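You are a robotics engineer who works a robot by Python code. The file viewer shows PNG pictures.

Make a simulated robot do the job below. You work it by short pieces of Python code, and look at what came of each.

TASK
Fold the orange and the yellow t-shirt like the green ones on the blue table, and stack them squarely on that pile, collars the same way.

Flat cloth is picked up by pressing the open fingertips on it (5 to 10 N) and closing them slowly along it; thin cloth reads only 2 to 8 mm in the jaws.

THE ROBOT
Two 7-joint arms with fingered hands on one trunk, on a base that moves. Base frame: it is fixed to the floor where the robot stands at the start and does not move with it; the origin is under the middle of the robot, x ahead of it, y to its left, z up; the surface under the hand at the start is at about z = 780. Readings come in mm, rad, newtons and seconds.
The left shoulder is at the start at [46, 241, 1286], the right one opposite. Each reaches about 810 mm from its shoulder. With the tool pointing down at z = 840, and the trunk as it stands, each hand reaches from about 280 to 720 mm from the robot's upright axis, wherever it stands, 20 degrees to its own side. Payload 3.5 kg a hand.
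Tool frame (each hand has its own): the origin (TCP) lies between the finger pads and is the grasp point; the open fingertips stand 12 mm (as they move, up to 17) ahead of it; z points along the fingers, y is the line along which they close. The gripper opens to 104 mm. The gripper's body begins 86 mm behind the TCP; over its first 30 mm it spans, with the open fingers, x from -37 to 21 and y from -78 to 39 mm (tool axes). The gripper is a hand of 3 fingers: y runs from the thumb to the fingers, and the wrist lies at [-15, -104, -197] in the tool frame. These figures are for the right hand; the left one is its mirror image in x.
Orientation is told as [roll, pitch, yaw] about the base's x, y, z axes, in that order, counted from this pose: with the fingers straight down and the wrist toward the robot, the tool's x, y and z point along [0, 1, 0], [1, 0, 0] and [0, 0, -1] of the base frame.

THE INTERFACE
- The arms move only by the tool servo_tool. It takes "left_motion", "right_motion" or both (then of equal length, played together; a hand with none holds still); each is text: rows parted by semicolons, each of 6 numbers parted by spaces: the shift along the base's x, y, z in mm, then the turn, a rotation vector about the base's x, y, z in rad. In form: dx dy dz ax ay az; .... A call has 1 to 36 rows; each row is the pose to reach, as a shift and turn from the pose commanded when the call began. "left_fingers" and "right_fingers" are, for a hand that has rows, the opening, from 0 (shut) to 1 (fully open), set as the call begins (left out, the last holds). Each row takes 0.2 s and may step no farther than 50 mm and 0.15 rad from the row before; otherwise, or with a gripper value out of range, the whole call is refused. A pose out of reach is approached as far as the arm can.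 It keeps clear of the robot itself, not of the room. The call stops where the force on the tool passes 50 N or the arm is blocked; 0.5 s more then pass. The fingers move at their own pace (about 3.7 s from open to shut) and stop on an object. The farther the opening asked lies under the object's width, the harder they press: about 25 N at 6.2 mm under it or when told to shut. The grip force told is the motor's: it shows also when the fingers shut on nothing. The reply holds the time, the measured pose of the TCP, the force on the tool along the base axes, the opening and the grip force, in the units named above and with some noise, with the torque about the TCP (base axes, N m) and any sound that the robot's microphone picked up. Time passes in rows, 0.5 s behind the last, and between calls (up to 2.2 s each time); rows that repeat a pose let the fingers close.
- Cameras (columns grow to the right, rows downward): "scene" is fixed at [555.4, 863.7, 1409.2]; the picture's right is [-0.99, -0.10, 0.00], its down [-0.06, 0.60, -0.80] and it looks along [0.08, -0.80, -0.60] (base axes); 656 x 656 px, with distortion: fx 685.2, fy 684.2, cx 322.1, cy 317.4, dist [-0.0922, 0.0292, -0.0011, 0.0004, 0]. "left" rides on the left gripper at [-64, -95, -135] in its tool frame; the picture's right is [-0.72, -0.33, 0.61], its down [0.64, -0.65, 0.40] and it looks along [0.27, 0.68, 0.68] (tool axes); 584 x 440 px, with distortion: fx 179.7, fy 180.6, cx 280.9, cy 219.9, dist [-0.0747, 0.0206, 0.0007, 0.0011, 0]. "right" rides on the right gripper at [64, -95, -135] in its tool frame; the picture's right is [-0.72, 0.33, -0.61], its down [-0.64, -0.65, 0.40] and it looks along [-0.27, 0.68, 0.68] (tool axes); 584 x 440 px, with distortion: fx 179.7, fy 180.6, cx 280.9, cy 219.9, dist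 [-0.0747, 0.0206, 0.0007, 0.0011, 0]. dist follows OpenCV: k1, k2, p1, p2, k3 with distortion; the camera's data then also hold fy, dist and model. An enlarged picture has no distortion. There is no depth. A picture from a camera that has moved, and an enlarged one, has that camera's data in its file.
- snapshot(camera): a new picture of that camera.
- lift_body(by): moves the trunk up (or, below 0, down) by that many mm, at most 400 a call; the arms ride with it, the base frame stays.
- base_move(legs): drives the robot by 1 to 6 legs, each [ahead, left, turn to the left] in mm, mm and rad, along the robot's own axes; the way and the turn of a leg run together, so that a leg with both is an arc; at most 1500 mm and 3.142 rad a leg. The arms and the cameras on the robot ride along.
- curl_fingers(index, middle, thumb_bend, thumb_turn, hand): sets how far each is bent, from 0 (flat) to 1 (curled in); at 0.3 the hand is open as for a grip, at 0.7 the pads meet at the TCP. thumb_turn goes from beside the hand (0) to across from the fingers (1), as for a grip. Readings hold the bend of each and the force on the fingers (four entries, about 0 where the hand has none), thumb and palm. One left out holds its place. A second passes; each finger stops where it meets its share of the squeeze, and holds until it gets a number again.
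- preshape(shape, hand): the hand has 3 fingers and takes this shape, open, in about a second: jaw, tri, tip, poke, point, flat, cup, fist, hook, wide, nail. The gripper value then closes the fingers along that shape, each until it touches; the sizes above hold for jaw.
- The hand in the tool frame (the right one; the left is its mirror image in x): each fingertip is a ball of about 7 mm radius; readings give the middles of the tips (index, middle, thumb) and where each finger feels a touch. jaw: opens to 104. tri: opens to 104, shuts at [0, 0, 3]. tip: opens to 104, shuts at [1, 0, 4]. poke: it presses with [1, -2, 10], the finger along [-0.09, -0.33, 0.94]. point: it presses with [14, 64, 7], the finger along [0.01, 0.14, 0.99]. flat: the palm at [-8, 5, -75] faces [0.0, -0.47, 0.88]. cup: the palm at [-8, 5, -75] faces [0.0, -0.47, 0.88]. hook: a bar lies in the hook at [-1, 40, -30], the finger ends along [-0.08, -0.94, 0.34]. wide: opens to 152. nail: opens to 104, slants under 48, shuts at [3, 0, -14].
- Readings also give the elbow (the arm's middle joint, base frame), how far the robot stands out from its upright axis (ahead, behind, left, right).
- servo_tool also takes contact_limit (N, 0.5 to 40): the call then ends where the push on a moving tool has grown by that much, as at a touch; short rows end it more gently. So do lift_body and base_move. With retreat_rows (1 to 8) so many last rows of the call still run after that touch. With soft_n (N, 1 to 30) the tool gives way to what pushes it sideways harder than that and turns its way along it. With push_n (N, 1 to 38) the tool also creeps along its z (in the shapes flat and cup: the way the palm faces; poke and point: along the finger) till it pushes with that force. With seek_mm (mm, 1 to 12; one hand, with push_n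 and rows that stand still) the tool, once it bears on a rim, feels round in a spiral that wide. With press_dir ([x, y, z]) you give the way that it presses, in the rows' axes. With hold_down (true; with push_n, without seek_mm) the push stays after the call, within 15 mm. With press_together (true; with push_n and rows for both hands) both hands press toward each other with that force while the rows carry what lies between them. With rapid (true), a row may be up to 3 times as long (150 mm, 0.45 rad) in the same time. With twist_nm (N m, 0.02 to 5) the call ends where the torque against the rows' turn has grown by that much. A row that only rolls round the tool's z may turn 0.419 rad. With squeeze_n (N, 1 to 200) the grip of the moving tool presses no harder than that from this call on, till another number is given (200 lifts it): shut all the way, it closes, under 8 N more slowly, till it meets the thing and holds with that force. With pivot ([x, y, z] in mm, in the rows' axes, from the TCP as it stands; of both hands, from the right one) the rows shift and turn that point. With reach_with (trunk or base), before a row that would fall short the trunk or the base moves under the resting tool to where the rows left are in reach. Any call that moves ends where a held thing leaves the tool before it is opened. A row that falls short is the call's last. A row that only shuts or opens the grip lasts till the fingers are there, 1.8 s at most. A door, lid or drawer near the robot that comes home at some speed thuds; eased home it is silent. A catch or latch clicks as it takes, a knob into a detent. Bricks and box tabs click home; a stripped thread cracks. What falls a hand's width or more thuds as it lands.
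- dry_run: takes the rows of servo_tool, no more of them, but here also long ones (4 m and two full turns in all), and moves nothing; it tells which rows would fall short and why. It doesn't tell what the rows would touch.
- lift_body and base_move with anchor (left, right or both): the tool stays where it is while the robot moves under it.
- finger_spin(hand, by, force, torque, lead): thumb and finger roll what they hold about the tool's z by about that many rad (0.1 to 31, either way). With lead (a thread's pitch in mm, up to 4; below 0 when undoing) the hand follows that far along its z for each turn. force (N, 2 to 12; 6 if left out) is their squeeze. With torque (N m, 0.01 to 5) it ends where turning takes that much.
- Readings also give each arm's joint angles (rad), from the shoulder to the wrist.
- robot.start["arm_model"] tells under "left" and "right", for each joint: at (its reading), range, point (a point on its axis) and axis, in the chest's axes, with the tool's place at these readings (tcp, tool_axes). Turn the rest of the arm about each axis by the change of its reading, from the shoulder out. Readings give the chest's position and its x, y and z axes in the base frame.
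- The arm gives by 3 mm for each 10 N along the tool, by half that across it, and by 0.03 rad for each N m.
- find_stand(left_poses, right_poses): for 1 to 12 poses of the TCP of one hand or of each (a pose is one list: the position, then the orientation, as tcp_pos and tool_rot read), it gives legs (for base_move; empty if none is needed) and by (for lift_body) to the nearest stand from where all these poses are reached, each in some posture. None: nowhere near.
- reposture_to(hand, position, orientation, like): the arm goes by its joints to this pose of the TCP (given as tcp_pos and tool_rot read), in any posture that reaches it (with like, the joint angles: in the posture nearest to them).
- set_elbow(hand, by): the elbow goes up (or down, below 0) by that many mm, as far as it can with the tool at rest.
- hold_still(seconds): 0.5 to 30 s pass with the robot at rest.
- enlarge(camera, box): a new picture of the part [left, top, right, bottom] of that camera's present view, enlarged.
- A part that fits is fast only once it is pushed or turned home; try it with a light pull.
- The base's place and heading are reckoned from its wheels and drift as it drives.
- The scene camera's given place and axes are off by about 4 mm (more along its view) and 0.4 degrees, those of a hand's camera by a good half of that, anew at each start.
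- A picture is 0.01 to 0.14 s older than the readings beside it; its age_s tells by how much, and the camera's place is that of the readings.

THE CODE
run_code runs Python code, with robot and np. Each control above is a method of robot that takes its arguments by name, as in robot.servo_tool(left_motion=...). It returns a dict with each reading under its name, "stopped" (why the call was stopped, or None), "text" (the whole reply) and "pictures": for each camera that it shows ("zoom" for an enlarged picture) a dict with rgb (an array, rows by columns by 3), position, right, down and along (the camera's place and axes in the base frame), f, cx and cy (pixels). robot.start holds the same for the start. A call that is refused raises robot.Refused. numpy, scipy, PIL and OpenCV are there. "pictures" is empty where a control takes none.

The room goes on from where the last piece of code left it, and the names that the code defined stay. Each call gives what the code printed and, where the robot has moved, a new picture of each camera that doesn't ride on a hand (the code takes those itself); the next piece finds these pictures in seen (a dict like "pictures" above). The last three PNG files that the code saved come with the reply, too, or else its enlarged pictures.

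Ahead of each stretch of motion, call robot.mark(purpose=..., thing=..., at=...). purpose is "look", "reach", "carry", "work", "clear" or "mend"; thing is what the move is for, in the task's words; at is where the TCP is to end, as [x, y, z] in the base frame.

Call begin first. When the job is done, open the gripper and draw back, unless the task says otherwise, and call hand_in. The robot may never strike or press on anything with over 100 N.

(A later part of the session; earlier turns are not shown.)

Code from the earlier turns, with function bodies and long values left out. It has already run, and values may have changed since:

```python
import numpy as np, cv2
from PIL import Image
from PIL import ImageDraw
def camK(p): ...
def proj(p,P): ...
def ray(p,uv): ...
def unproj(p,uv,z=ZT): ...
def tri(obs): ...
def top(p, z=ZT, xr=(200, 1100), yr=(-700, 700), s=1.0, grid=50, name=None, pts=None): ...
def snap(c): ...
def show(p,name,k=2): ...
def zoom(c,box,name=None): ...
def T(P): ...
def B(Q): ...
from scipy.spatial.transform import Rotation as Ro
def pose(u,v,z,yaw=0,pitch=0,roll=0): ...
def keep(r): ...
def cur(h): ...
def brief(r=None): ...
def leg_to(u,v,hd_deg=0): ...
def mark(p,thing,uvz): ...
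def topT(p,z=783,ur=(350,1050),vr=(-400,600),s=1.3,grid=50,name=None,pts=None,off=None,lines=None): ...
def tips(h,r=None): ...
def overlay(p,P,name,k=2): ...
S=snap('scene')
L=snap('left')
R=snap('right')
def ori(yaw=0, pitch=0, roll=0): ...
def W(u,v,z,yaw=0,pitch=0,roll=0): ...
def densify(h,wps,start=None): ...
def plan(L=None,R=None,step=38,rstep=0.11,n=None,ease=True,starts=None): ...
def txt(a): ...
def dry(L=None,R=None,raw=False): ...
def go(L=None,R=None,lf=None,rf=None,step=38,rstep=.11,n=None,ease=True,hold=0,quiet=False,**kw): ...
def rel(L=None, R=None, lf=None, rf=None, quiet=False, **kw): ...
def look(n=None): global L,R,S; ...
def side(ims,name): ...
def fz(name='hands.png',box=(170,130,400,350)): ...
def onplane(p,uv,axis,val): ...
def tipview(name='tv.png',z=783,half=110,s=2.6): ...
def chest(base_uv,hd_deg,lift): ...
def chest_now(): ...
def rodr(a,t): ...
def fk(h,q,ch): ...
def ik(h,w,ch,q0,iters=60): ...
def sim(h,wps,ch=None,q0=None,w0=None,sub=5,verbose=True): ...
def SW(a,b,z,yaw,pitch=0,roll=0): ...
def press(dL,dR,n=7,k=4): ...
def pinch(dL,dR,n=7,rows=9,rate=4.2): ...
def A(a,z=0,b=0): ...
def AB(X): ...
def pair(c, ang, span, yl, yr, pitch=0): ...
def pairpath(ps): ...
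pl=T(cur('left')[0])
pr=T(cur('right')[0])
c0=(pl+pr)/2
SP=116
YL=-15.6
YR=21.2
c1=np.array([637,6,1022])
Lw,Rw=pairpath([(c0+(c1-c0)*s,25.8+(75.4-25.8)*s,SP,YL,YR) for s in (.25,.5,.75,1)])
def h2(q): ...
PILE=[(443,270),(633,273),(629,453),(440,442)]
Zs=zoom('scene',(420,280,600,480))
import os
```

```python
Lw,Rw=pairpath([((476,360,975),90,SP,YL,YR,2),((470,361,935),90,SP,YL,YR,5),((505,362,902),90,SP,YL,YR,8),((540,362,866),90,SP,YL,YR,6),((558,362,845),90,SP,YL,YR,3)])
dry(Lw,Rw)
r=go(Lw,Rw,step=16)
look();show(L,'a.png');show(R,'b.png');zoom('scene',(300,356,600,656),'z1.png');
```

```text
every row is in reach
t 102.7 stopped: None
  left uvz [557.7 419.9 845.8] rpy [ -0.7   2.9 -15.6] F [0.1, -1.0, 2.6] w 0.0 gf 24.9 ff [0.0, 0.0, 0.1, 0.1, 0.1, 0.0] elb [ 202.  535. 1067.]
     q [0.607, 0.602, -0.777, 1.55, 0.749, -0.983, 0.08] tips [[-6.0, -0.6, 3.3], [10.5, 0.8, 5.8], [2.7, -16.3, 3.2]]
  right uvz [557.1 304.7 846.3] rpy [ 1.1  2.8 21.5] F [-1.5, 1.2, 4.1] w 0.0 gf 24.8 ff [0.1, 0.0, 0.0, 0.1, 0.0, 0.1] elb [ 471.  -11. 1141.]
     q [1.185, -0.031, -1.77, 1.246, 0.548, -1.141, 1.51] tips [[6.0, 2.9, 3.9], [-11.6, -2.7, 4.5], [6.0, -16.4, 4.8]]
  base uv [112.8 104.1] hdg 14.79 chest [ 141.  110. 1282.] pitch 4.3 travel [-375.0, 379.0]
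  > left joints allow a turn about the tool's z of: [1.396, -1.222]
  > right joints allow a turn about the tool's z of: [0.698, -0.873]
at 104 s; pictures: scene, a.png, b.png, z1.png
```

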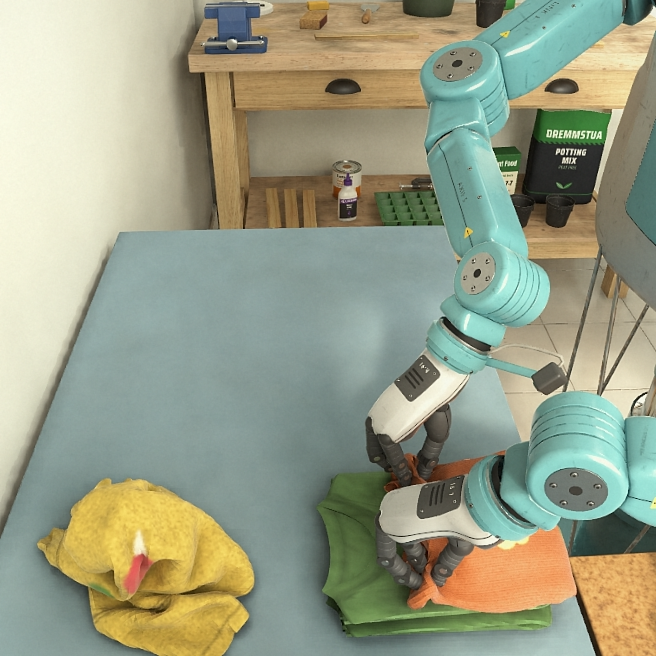

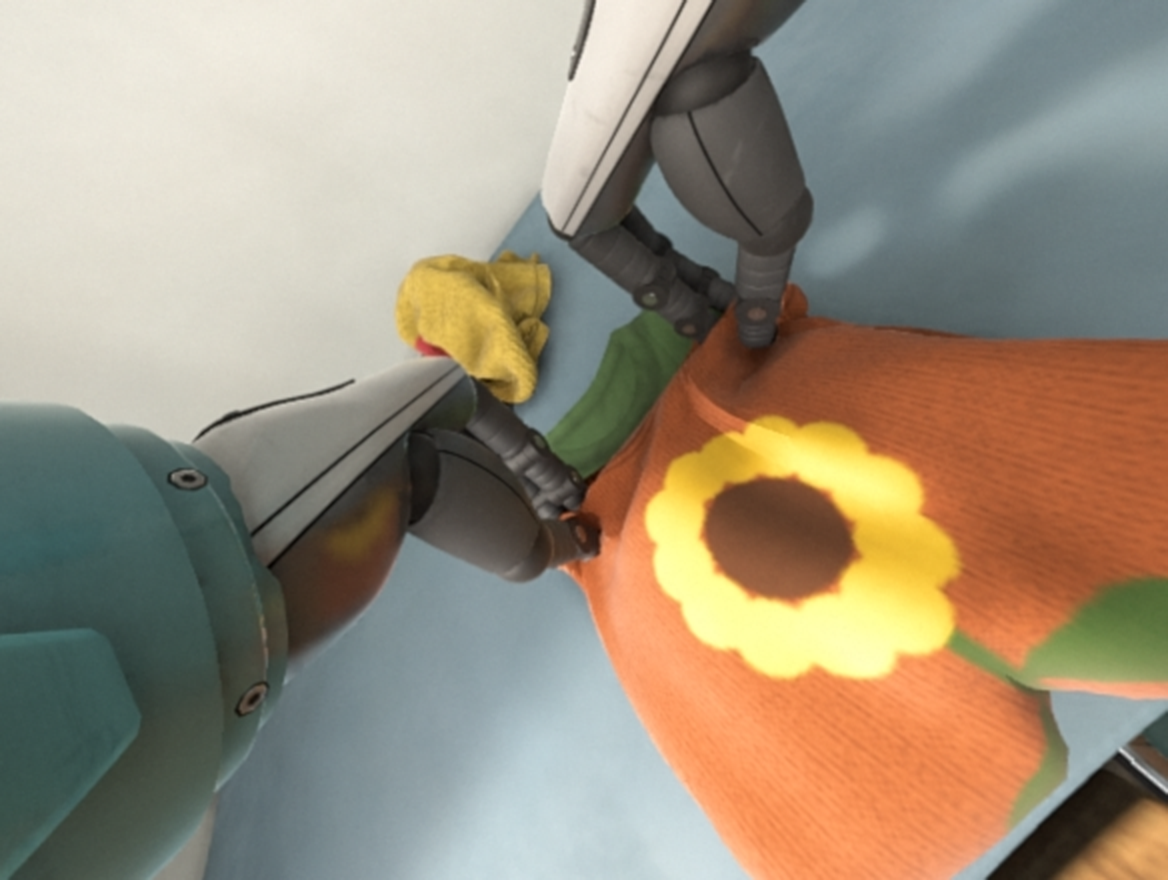

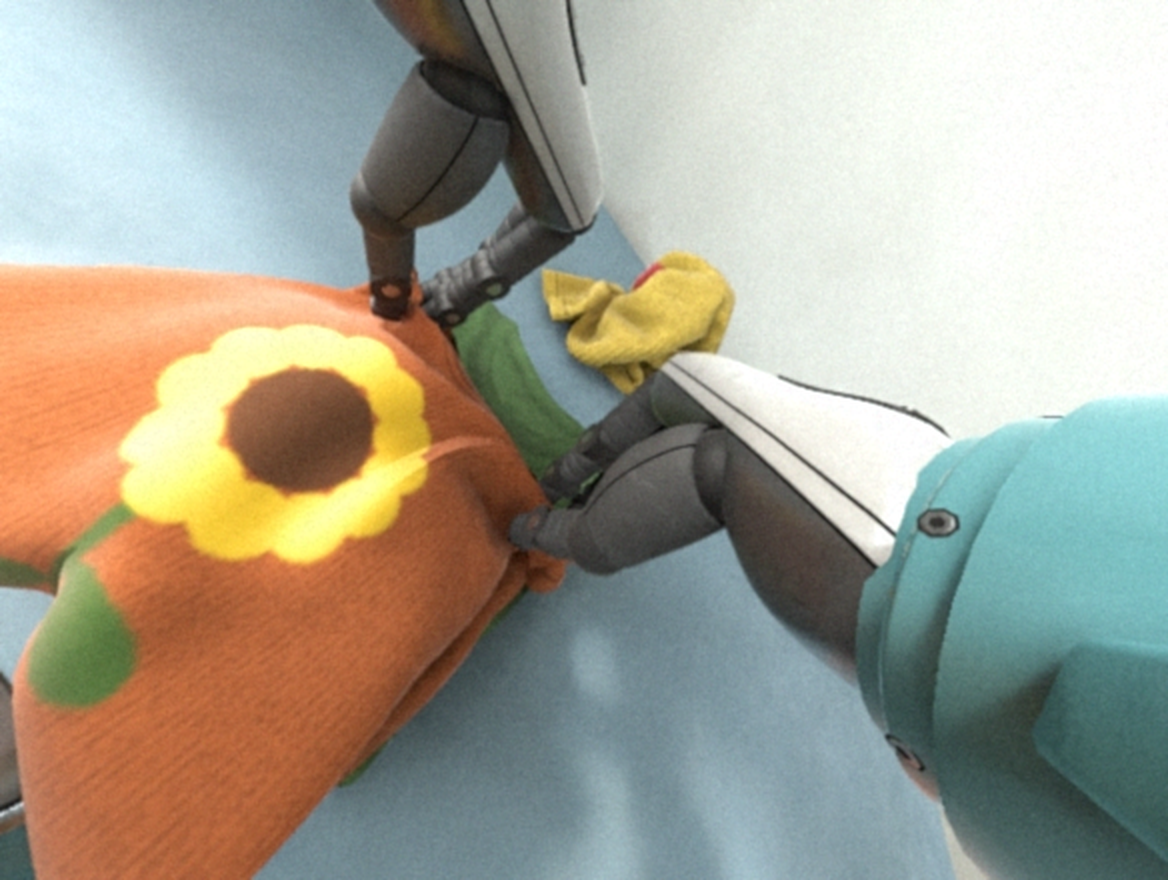

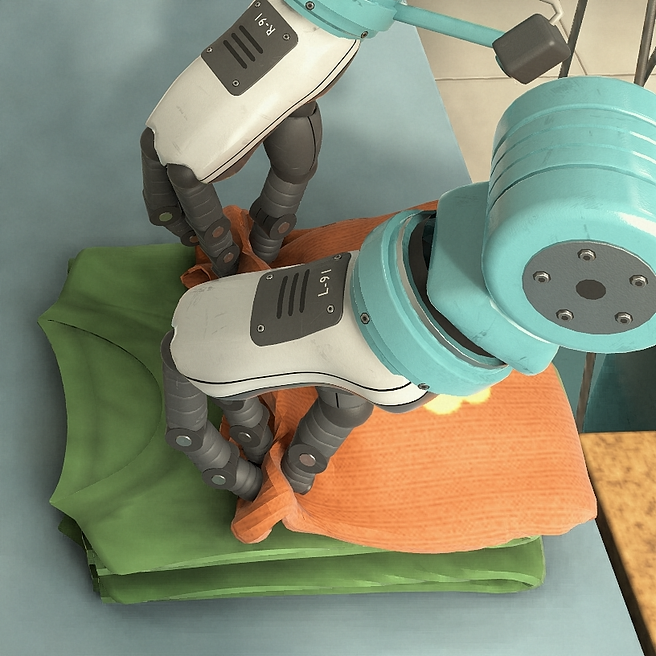

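```python
look();brief()
for nm,(a,b) in {'notch':((1045,690),(52,592)),'flowerC':((779,538),(298,429))}.items():
    X,e=tri([(L,h2(a)),(R,h2(b))]);print(nm,T(X).round(0),np.round(e,1))
Zs=zoom('scene',(440,500,600,656),'z1.png')
topT(L,z=840,name='a.png',ur=(350,720),vr=(200,520),s=2,pts=PILE);topT(R,z=840,name='b.png',ur=(350,720),vr=(200,520),s=2,pts=PILE)
topT(S,z=835,name='d.png',ur=(350,720),vr=(200,520),s=2,pts=PILE)
side([np.array(Image.open(n)) for n in ('a.png','b.png')],'c.png')
os.remove('a.png');os.remove('b.png')
```

```text
t 102.7 stopped: None
  left uvz [557.7 419.9 845.8] rpy [ -0.7   2.9 -15.6] F [0.1, -1.0, 2.6] w 0.0 gf 24.9 ff [0.0, 0.0, 0.1, 0.1, 0.1, 0.0] elb [ 202.  535. 1067.]
     q [0.607, 0.602, -0.777, 1.55, 0.749, -0.983, 0.08] tips [[-6.0, -0.6, 3.3], [10.5, 0.8, 5.8], [2.7, -16.3, 3.2]]
  right uvz [557.1 304.7 846.3] rpy [ 1.1  2.8 21.5] F [-1.5, 1.2, 4.1] w 0.0 gf 24.8 ff [0.1, 0.0, 0.0, 0.1, 0.0, 0.1] elb [ 471.  -11. 1141.]
     q [1.185, -0.031, -1.77, 1.246, 0.548, -1.141, 1.51] tips [[6.0, 2.9, 3.9], [-11.6, -2.7, 4.5], [6.0, -16.4, 4.8]]
  base uv [112.8 104.1] hdg 14.79 chest [ 141.  110. 1282.] pitch 4.3 travel [-375.0, 379.0]
  > left joints allow a turn about the tool's z of: [1.396, -1.222]
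  > right joints allow a turn about the tool's z of: [0.698, -0.873]
notch [421. 368. 836.] [0.7 0.7]
flowerC [480. 377. 865.] [0.2 0.2]
at 107 s; pictures: z1.png, d.png, c.png
```

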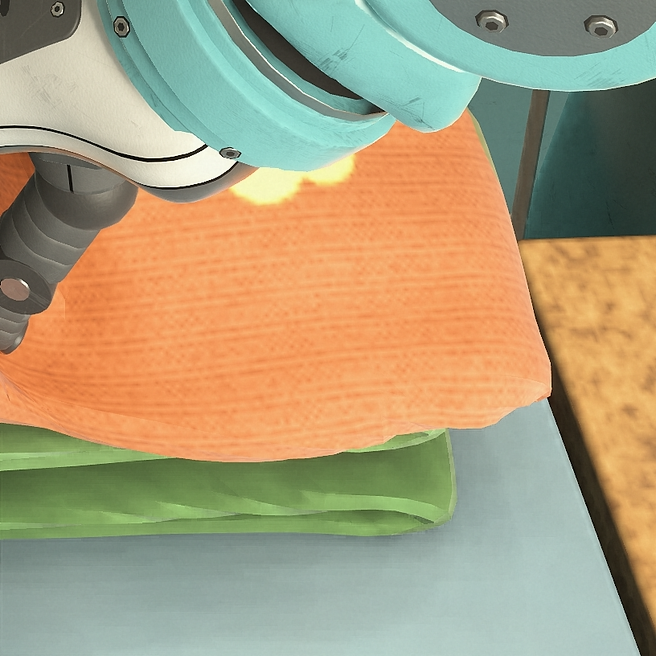

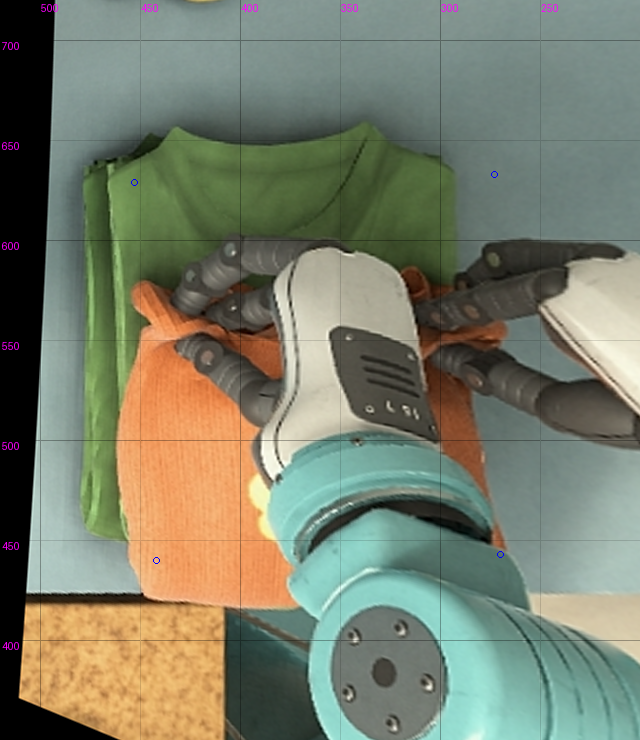

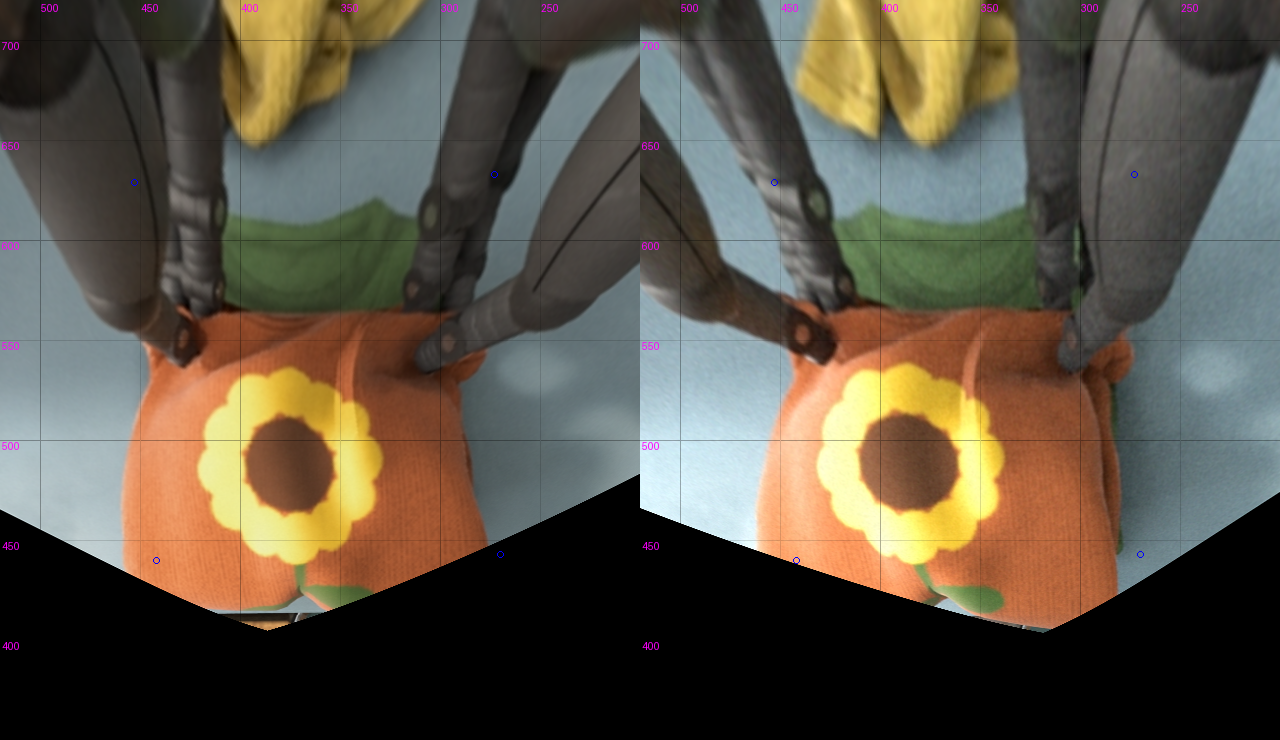

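```python
rows=[[3,-1,3],[9,-2,5],[15,-4,5],[20,-5,3],[21,-5,1]]
r=rel(rows,rows)
mark('clear','orange t-shirt on the pile',[600,415,842])
rows=[[min(3.2*(i+1),22),0,-min(.8*(i+1),5)] for i in range(8)]
r=rel(rows,rows,lf=.42,rf=.42)
look();side([L['rgb'],R['rgb']],'a.png');zoom('scene',(300,396,600,656),'z1.png');fz();
```

```text
t 110.2 stopped: None
  left uvz [578.3 415.1 846.7] rpy [ -0.7   2.9 -15.6] F [-0.5, -1.2, 1.5] w 0.0 gf 25.5 ff [0.1, 0.0, 0.0, 0.1, 0.0, 0.0] elb [ 222.  524. 1067.]
     q [0.661, 0.545, -0.787, 1.461, 0.754, -0.983, 0.052] tips [[-6.0, -0.6, 3.3], [10.5, 0.8, 5.8], [2.7, -16.3, 3.2]]
  right uvz [578.9 299.6 846.9] rpy [ 1.   2.8 21.5] F [-1.4, 0.5, 2.3] w 0.0 gf 24.5 ff [0.1, 0.0, 0.0, 0.0, 0.0, 0.1] elb [ 474.  -14. 1144.]
     q [1.194, -0.019, -1.754, 1.194, 0.572, -1.096, 1.456] tips [[6.0, 2.9, 3.9], [-11.6, -2.7, 4.5], [6.0, -16.4, 4.8]]
  base uv [112.8 104.1] hdg 14.79 chest [ 141.  110. 1282.] pitch 4.3 travel [-375.0, 379.0]
  > left joints allow a turn about the tool's z of: [1.222, -1.222]
  > right joints allow a turn about the tool's z of: [0.698, -0.698]
t 112.4 stopped: None
  left uvz [600.8 414.7 840.9] rpy [ -0.7   3.  -15.6] F [-1.0, -0.1, 0.9] w 43.2 gf 0.0 ff [0.0, 0.0, 0.0, 0.0, 0.0, 0.1] elb [ 242.  512. 1070.]
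     q [0.714, 0.48, -0.798, 1.33, 0.77, -0.955, -0.003] tips [[-6.3, 28.5, 4.2], [11.5, 29.0, 3.5], [0.7, -30.1, 3.5]]
  right uvz [600.8 298.8 840.9] rpy [ 1.2  2.7 21.4] F [-0.8, -0.6, 0.6] w 44.9 gf 0.1 ff [0.1, 0.1, 0.0, 0.0, 0.1, 0.0] elb [ 468.  -12. 1136.]
     q [1.155, -0.03, -1.688, 1.091, 0.559, -1.042, 1.361] tips [[5.5, 28.8, 2.9], [-10.9, 29.9, 4.3], [0.0, -29.7, 2.8]]
  base uv [112.8 104.1] hdg 14.79 chest [ 141.  110. 1282.] pitch 4.3 travel [-375.0, 379.0]
  > left joints allow a turn about the tool's z of: [0.873, -1.222]
  > right joints allow a turn about the tool's z of: [0.698, -0.698]
at 114 s; pictures: scene, a.png, z1.png, hands.png
```

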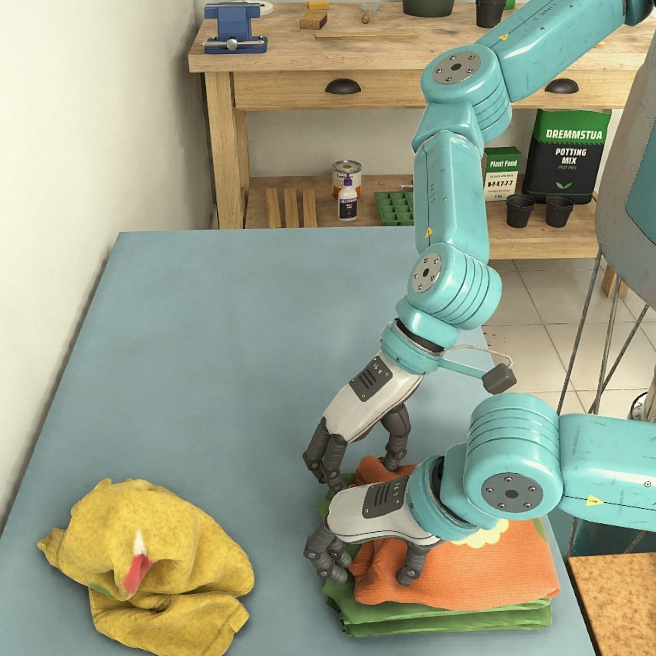

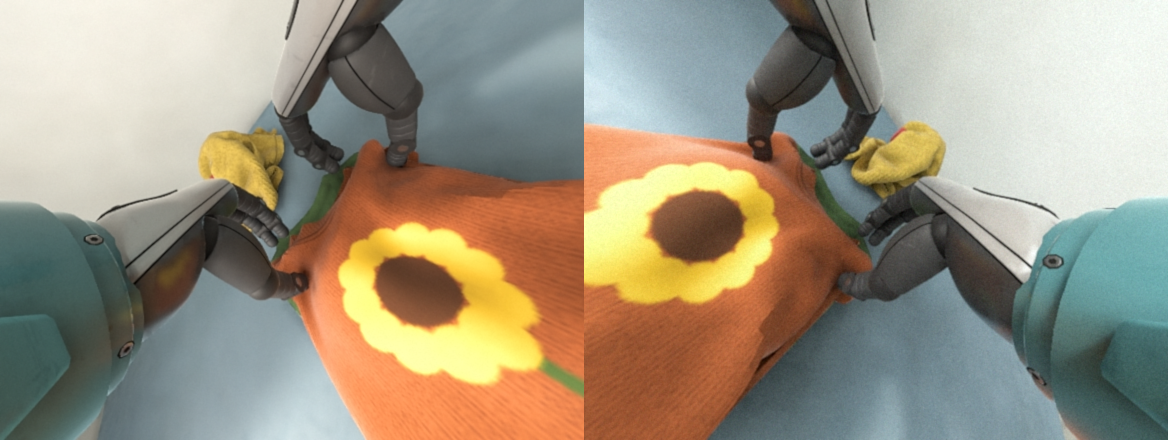

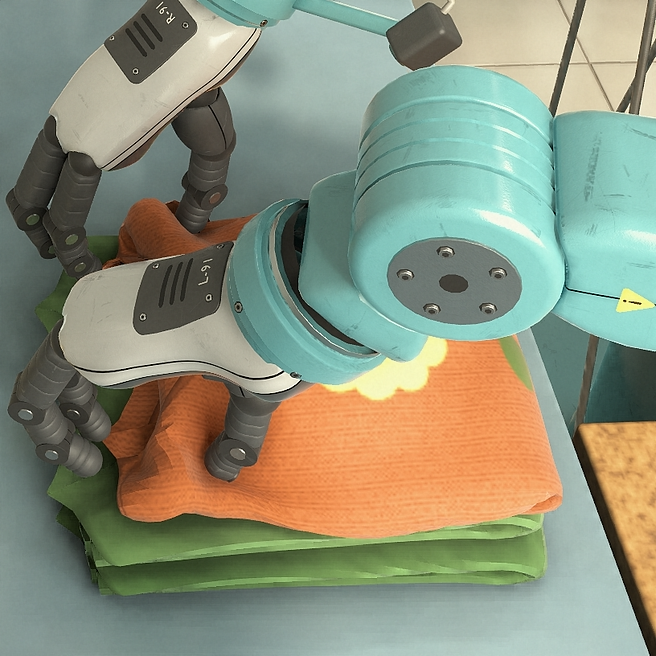

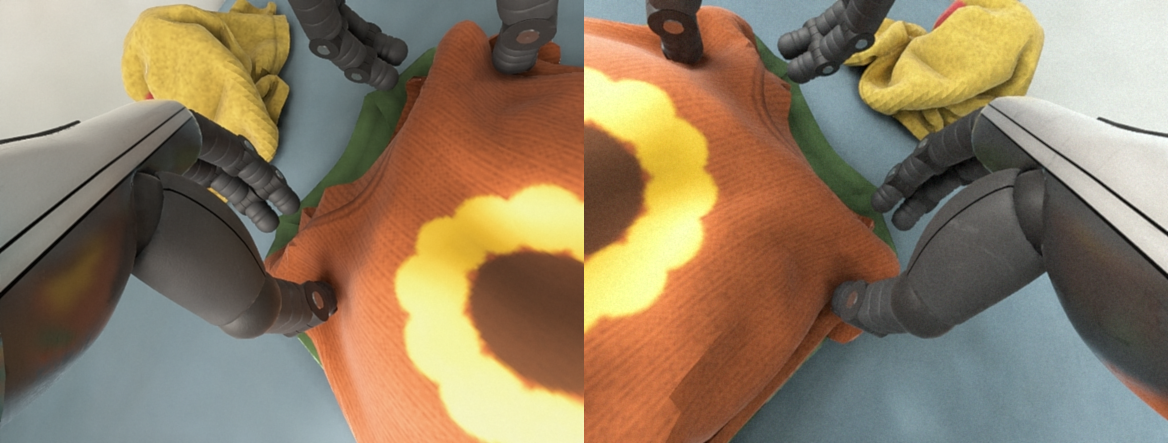

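```python
r=go([W(602,417,870,-15,2),W(612,440,930,-15,0)],[W(602,297,870,21,2),W(612,275,930,21,0)],step=25)
look();side([L['rgb'],R['rgb']],'a.png');Zs=zoom('scene',(300,396,600,656),'z1.png');Zl,Zr=fz(box=(230,130,500,400));
```

```text
t 117.5 stopped: None
  left uvz [612.3 440.5 930.8] rpy [  0.    0.1 -15. ] F [0.0, -0.3, -0.4] w 44.0 gf 0.0 ff [0.0, 0.0, 0.0, 0.0, 0.1, 0.1] elb [ 243.  540. 1097.]
     q [0.798, 0.574, -0.724, 1.496, 0.84, -1.107, 0.028] tips [[-6.3, 28.5, 4.2], [11.5, 29.0, 3.5], [0.7, -30.1, 3.5]]
  right uvz [612.3 274.9 930.2] rpy [-0.1  0.2 20.9] F [-0.6, -0.6, 0.1] w 43.9 gf 0.1 ff [0.0, 0.0, 0.1, 0.1, 0.0, 0.0] elb [ 500.  -50. 1177.]
     q [1.304, 0.12, -1.628, 1.419, 0.609, -1.253, 1.382] tips [[5.5, 28.8, 2.9], [-11.0, 29.4, 4.8], [-0.6, -29.1, 2.8]]
  base uv [112.8 104.1] hdg 14.79 chest [ 141.  110. 1282.] pitch 4.3 travel [-375.0, 379.0]
  > left joints allow a turn about the tool's z of: [1.222, -2.443]
  > right joints allow a turn about the tool's z of: [1.047, -1.745]
at 118 s; pictures: scene, a.png, z1.png, hands.png
```

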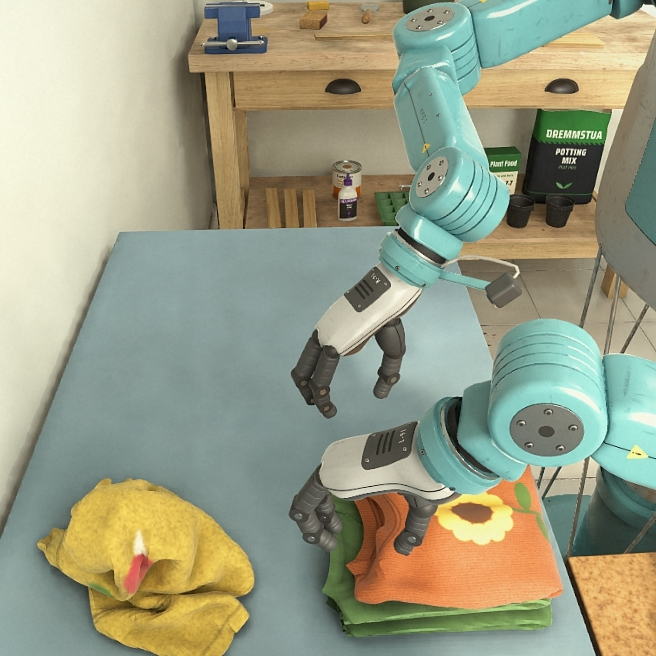

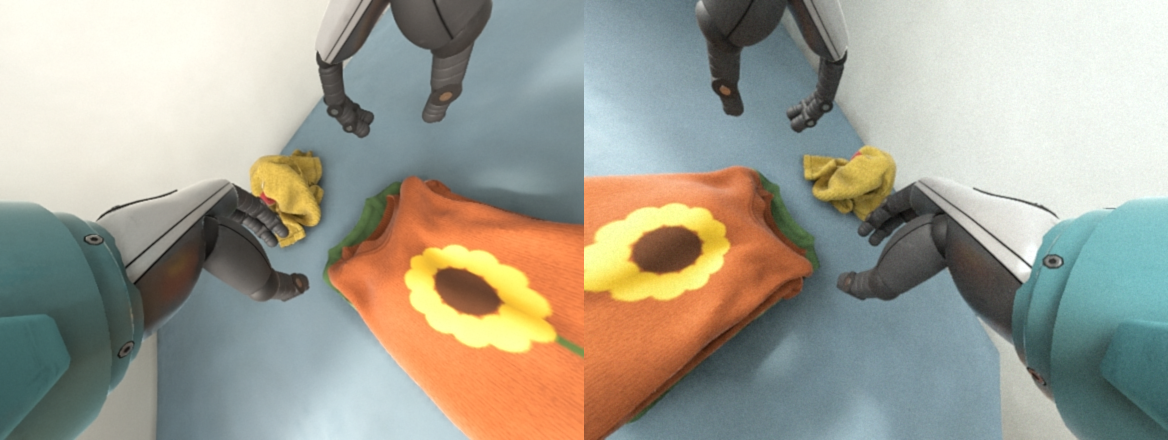

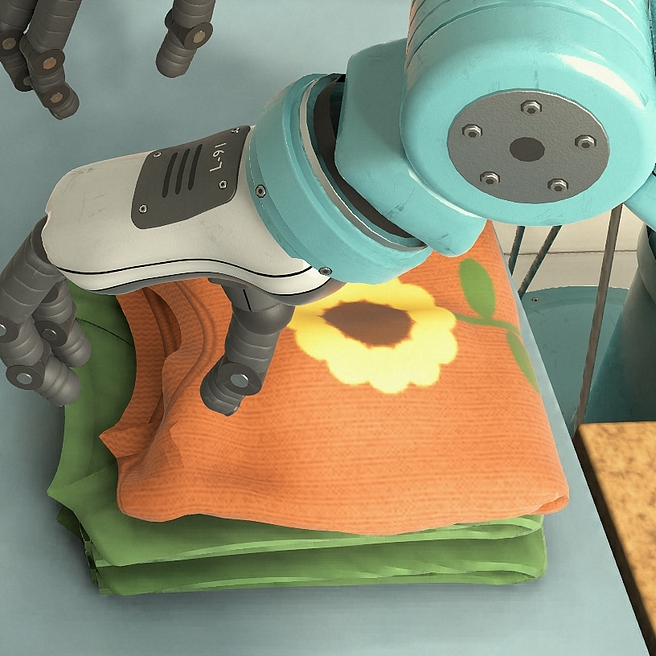

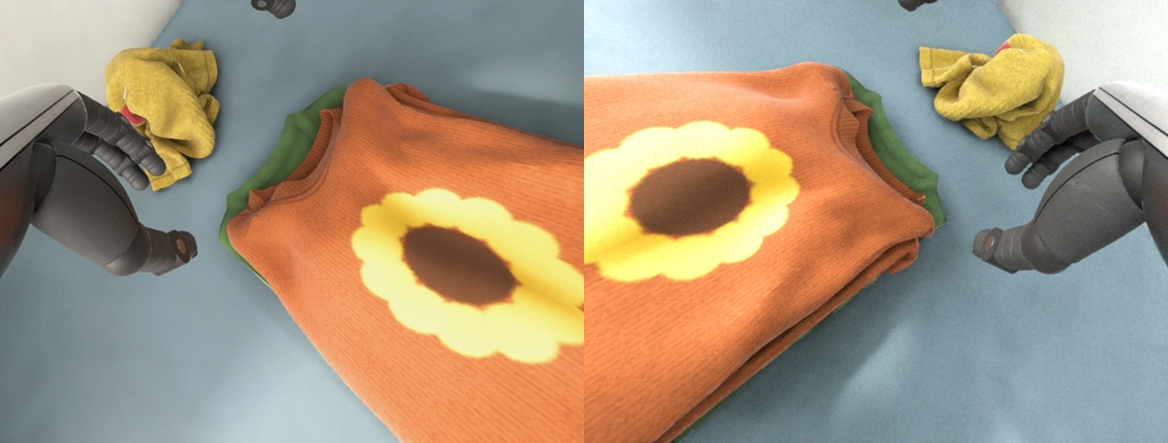

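```python
obs={'flowerC':[(Zs,(367,323)),(Zl,(457,263)),(Zr,(690-584,195))],
'collarL':[(Zs,(99,437)),(Zl,(249,192))],
'vneck':[(Zl,(325,185)),(Zr,(840-584,148))],
'shL':[(Zs,(122,500)),(Zl,(229,232)),(Zr,(843-584,72))],
'shR':[(Zl,(358,82)),(Zr,(930-584,222))],
'hemR':[(Zl,(400,88)),(Zr,(915-584,255))],
'greenTipL':[(Zs,(48,492)),(Zl,(228,195))],'greenTipR':[(Zl,(288,117)),(Zr,(937-584,172))]}
for k,o in obs.items():
    X,e=tri(o);print(k,T(X).round(0),np.round(e,1))
print(T(unproj(Zs,[(568,500),(400,533),(240,517)],825)).round(0))
Za=zoom('scene',(310,530,440,656),'z1.png');zoom('right',(330,190,430,290),'z2.png');topT(S,z=825,name='d.png',ur=(380,720),vr=(220,520),s=2.4,pts=PILE)
```

```text
flowerC [504. 370. 860.] [3.5 1.8 2. ]
collarL [630. 402. 823.] [3. 3.]
vneck [574. 368. 855.] [1.7 1.7]
shL [620. 439. 832.] [5.6 6.5 1.1]
shR [603. 288. 848.] [0. 0.]
hemR [586. 272. 828.] [1.1 1.1]
greenTipL [653. 418. 806.] [2.8 2.8]
greenTipR [651. 323. 815.] [1.9 1.9]
[[430. 438. 825.]
 [506. 451. 825.]
 [573. 441. 825.]]
at 118 s; pictures: z1.png, z2.png, d.png
```

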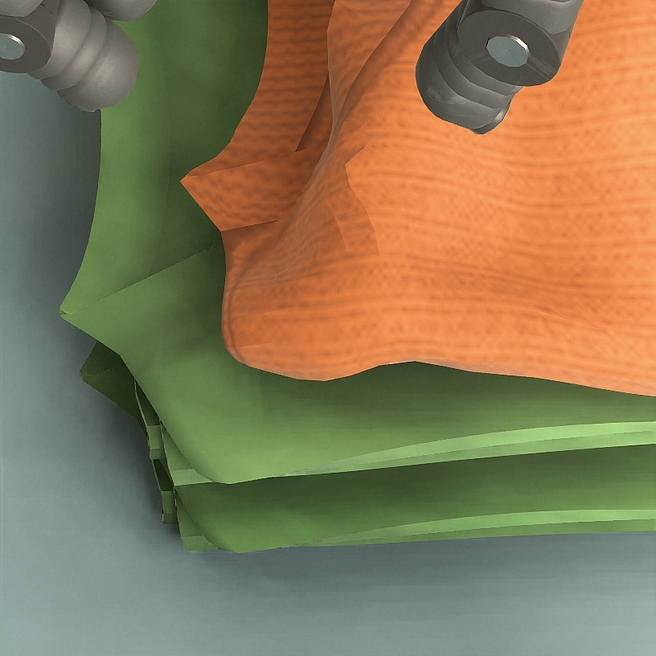

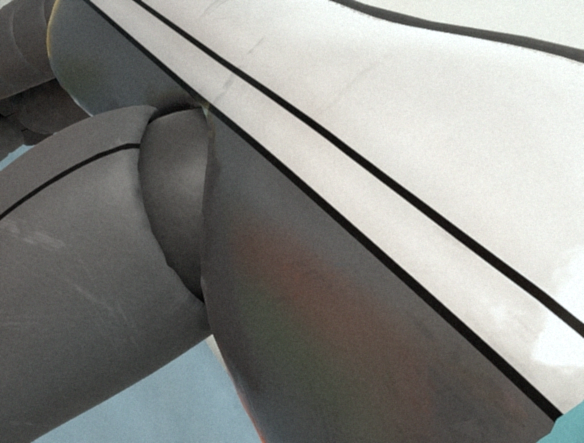

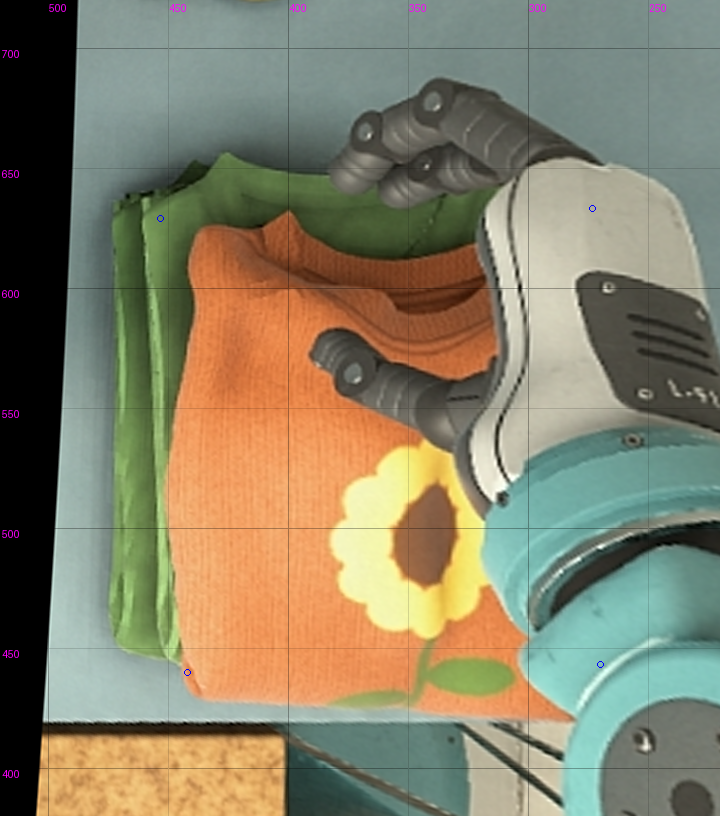

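```python
zoom('right',(140,225,260,335),'z1.png');zoom('left',(370,150,470,230),'z2.png');zoom('right',(0,280,200,440),'z3.png');
```

```text
at 118 s; pictures: z1.png, z2.png, z3.png
```

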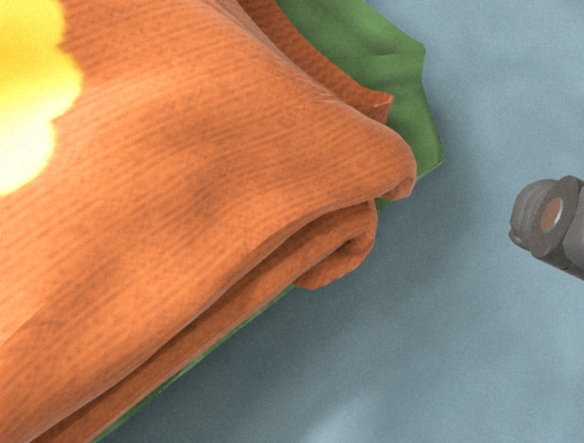

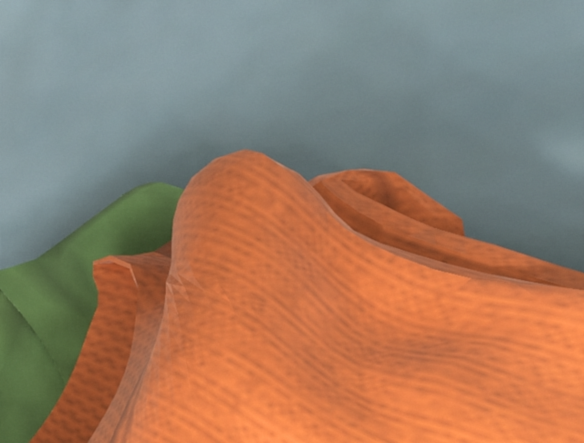

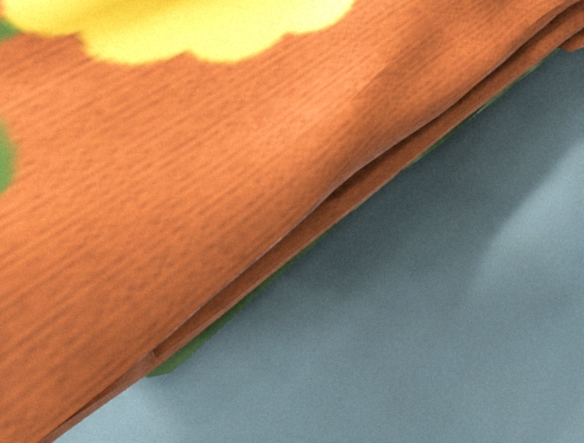

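```python
Lw=[W(500,400,925,-8,-20),W(415,368,872,0,-42),W(408,364,842,0,-45)]
dry(Lw+[W(427,364,829,0,-45),W(372,364,829,0,-45),W(440,364,829,0,-45)]);sim('left',Lw+[W(427,364,829,0,-45),W(372,364,829,0,-45)])
mark('mend','orange t-shirt, hem tucked under',[427,364,829])
r=go(Lw,lf=.5,step=30)
look();show(L,'a.png');Zs=zoom('scene',(400,420,656,656),'z1.png');
```

```text
every row is in reach
left [500. 400. 925.] err 0/0.00 worst 0 q [ 0.14  0.78 -0.52  2.14  0.28 -0.79  0.51] elb [  84.  554. 1059.] wr [ 338.  438. 1075.]
left [415. 368. 872.] err 0/0.00 worst 0 q [-0.55  0.27 -0.17  2.05 -0.49 -0.02  0.61] elb [ -63.  382. 1026.] wr [205. 383. 949.]
left [408. 364. 842.] err 0/0.00 worst 0 q [-0.55  0.15 -0.1   1.89 -0.52  0.21  0.56] elb [ -59.  348. 1021.] wr [195. 379. 908.]
left [427. 364. 829.] err 0/0.00 worst 0 q [-0.48  0.13 -0.11  1.81 -0.53  0.22  0.55] elb [ -39.  347. 1010.] wr [214. 379. 895.]
left [372. 364. 829.] err 0/0.00 worst 0 q [-0.64  0.11 -0.04  1.87 -0.52  0.33  0.53] elb [ -79.  334. 1035.] wr [159. 379. 895.]
t 120.4 stopped: None
  left uvz [407.4 363.6 840.9] rpy [  0.2 -45.3   0. ] F [0.5, 1.1, -0.1] w 50.5 gf 0.0 ff [0.1, 0.0, 0.0, 0.0, 0.0, 0.0] elb [ -59.  348. 1021.]
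     q [-0.55, 0.148, -0.105, 1.883, -0.464, 0.216, 0.497] tips [[-6.2, 33.0, 3.9], [10.5, 32.6, 4.3], [0.0, -34.0, 2.5]]
  right uvz [612.  275.3 930.4] rpy [-0.1  0.2 20.9] F [-0.2, -0.3, -0.1] w 43.9 gf 0.1 ff [0.1, 0.1, 0.1, 0.0, 0.0, 0.1] elb [ 500.  -50. 1177.]
     q [1.304, 0.12, -1.628, 1.419, 0.609, -1.253, 1.381] tips [[5.5, 28.8, 2.9], [-11.0, 29.4, 4.8], [-0.6, -29.1, 2.8]]
  base uv [112.8 104.1] hdg 14.79 chest [ 141.  110. 1282.] pitch 4.3 travel [-375.0, 379.0]
  > left joints allow a turn about the tool's z of: [1.396, -0.349]
at 120 s; pictures: scene, a.png, z1.png
```

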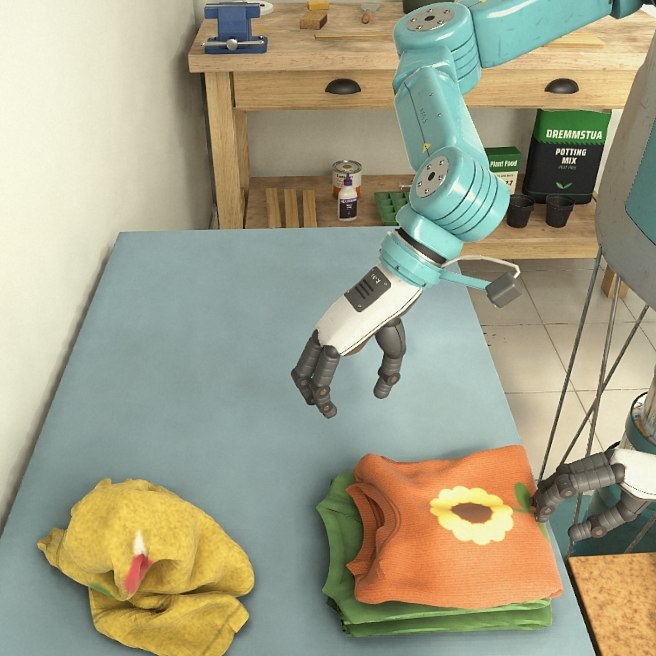

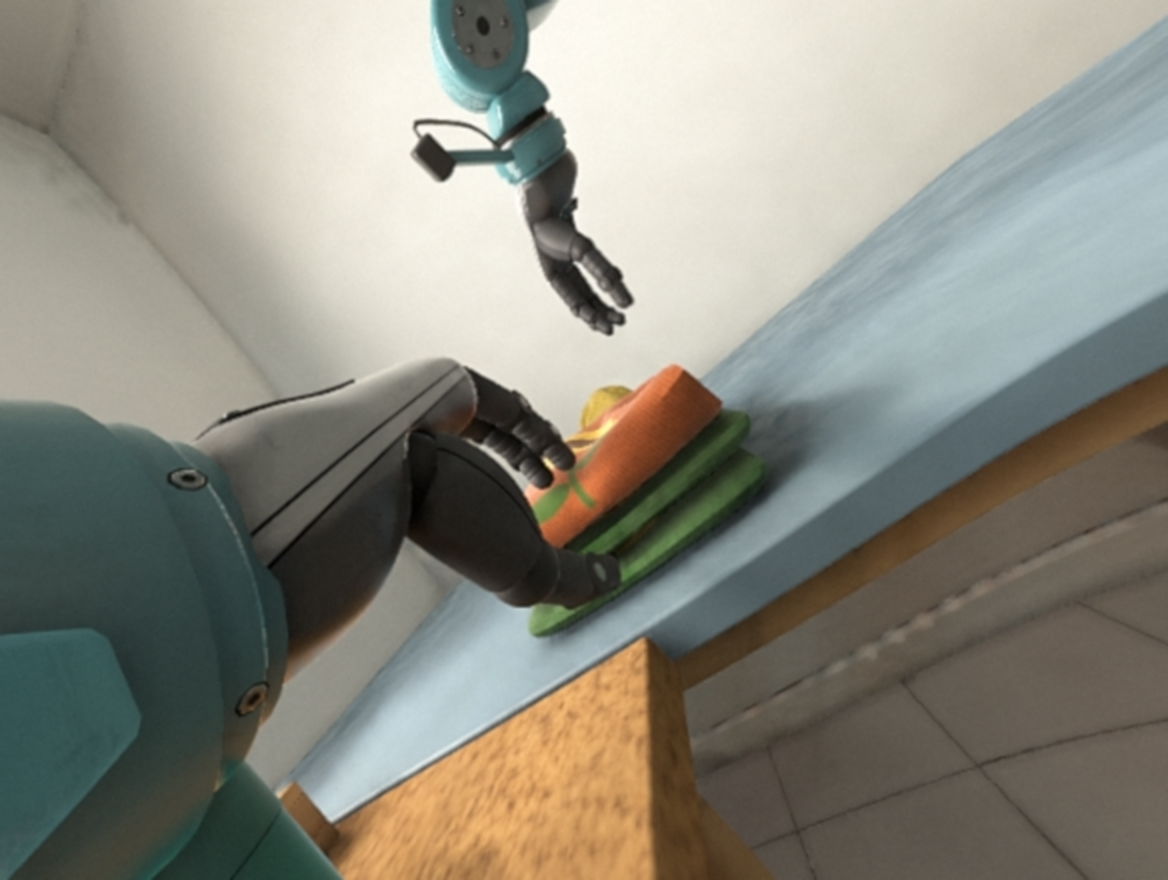

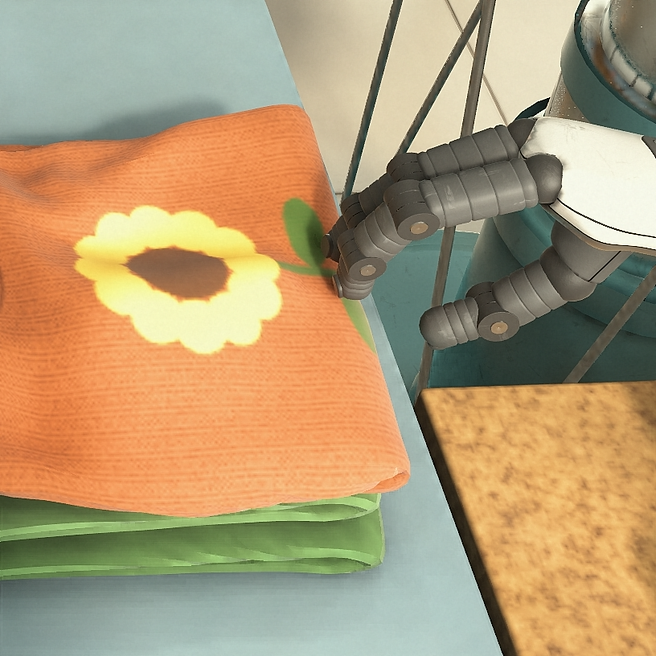

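```python
def faceU(p,u,name,vr=(240,480),zr=(770,890),s=4,pts=None):
    zs=zr[1]-(np.arange(int((zr[1]-zr[0])*s))+.5)/s; vs=vr[1]-(np.arange(int((vr[1]-vr[0])*s))+.5)/s
    Z,Y=np.meshgrid(zs,vs,indexing='ij')
    uv=np.nan_to_num(proj(p,B(np.stack([np.full_like(Z,u),Y,Z],-1))).astype(np.float32),nan=-10)
    I=Image.fromarray(cv2.remap(p['rgb'],uv[...,0],uv[...,1],cv2.INTER_CUBIC));d=ImageDraw.Draw(I)
    st=20 if s>2 else 50
    for z in np.arange(np.ceil(zr[0]/st)*st,zr[1],st): y=(zr[1]-z)*s;d.line([(0,y),(I.size[0],y)],fill=(90,90,90));d.text((2,y),str(int(z)),fill=(255,0,255))
    for v in np.arange(np.ceil(vr[0]/50)*50,vr[1],50): x=(vr[1]-v)*s;d.line([(x,0),(x,I.size[1])],fill=(90,90,90));d.text((x+1,2),str(int(v)),fill=(255,0,255))
    I.save(name)
Zl=zoom('left',(245,160,405,330),'z2.png');faceU(Zl,432,'f.png')
X,e=tri([(Zs,(320,275)),(L,h2((573,480)))]);print('stem',T(X).round(0),np.round(e,1))
X,e=tri([(Zs,(302,107)),(L,h2((677,366)))]);print('cornerR',T(X).round(0),np.round(e,1))
topT(S,z=845,name='d.png',ur=(380,720),vr=(220,520),s=2.4,pts=PILE)
```

```text
stem [447. 367. 850.] [1.7 1.7]
cornerR [434. 284. 860.] [0.3 0.3]
at 120 s; pictures: z2.png, f.png, d.png
```

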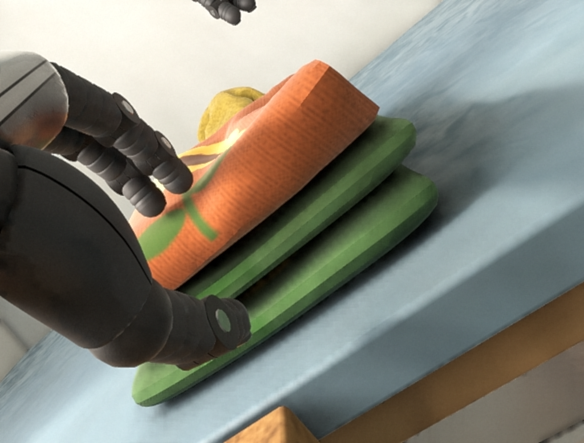

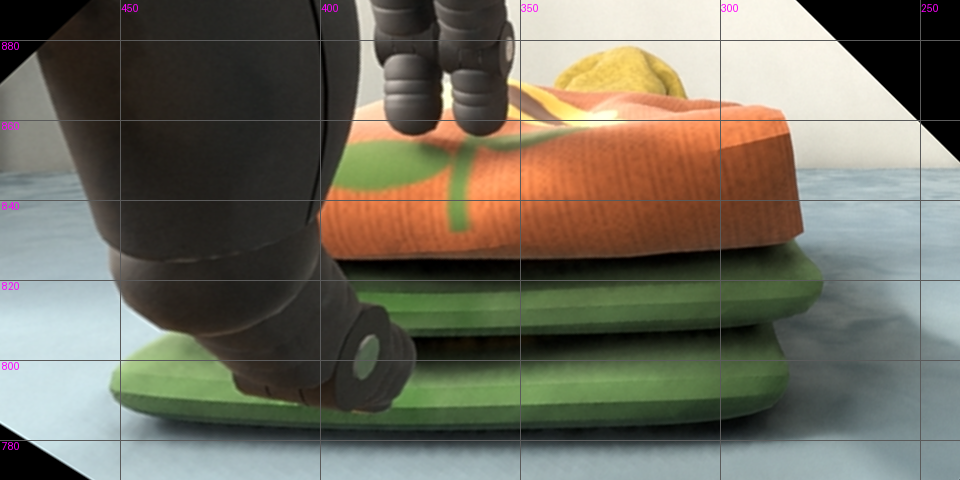

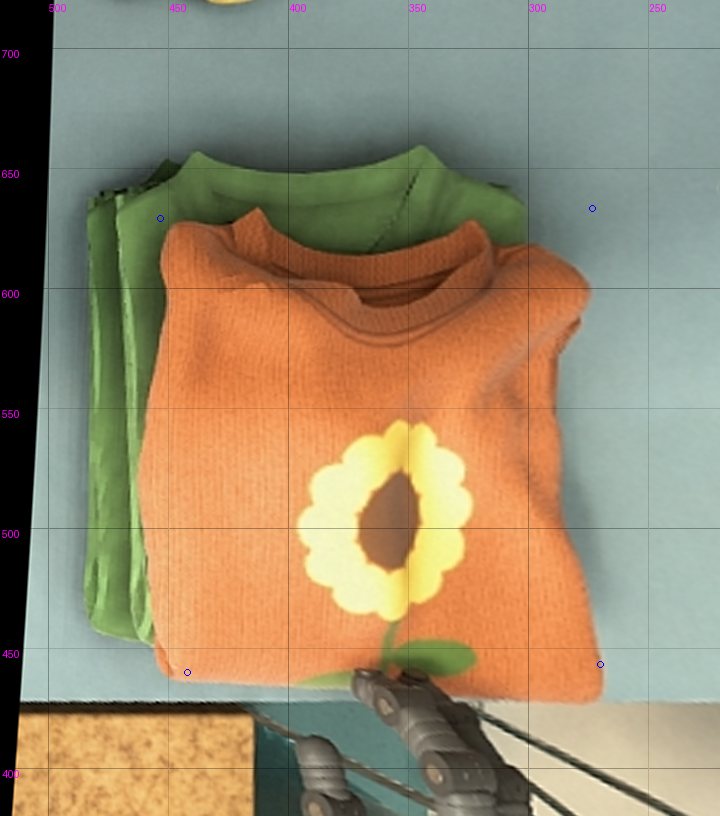

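```python
r=go([W(436,364,840,0,-45)],step=14,quiet=True)
r=rel([[0,0,0]]*3,lf=0,squeeze_n=12)
zoom('left',(245,160,405,330),'z2.png')
r=rel([[-3,0,1],[-9,0,1],[-17,0,1],[-26,0,1],[-35,0,1],[-42,0,1],[-46,0,1]])
zoom('right',(100,205,260,365),'z1.png');zoom('scene',(310,420,656,656),'z3.png');
```

```text
t 124.7 stopped: None
  left uvz [436.5 363.8 841. ] rpy [  0.2 -44.8  -0.5] F [0.6, 1.5, 1.4] w 0.0 gf 12.3 ff [0.0, 0.1, 0.1, 0.0, 0.0, 0.1] elb [ -37.  360. 1009.]
     q [-0.457, 0.173, -0.147, 1.852, -0.457, 0.147, 0.515] tips [[-8.3, 4.0, 4.9], [11.6, 2.4, 5.5], [-0.3, -11.2, 4.5]]
  right uvz [612.  275.3 930.3] rpy [-0.1  0.2 20.9] F [-0.3, -0.5, -0.3] w 43.9 gf 0.1 ff [0.0, 0.1, 0.1, 0.0, 0.1, 0.1] elb [ 500.  -50. 1177.]
     q [1.304, 0.12, -1.628, 1.419, 0.609, -1.253, 1.381] tips [[5.5, 28.8, 2.9], [-11.0, 29.4, 4.8], [-0.6, -29.1, 2.8]]
  base uv [112.8 104.1] hdg 14.79 chest [ 141.  110. 1282.] pitch 4.3 travel [-375.0, 379.0]
  > left joints allow a turn about the tool's z of: [1.396, -0.175]
t 126.7 stopped: None
  left uvz [390.7 364.5 841.7] rpy [  0.2 -44.8  -0.5] F [1.0, 1.3, -0.6] w 0.0 gf 12.1 ff [0.0, 0.1, 0.0, 0.0, 0.0, 0.0] elb [ -72.  351. 1030.]
     q [-0.6, 0.168, -0.094, 1.911, -0.447, 0.234, 0.492] tips [[-7.6, 2.7, 3.6], [11.5, 2.4, 4.3], [-0.3, -11.2, 4.5]]
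  right uvz [612.1 275.3 930.4] rpy [-0.1  0.2 20.9] F [-0.3, -0.2, -0.2] w 43.9 gf 0.0 ff [0.1, 0.0, 0.0, 0.1, 0.0, 0.1] elb [ 500.  -50. 1177.]
     q [1.304, 0.12, -1.628, 1.419, 0.609, -1.253, 1.381] tips [[5.5, 28.8, 2.9], [-11.0, 29.4, 4.8], [-0.6, -29.1, 2.8]]
  base uv [112.8 104.1] hdg 14.79 chest [ 141.  110. 1282.] pitch 4.3 travel [-375.0, 379.0]
  > left joints allow a turn about the tool's z of: [1.396, -0.349]
at 127 s; pictures: scene, z2.png, z1.png, z3.png
```

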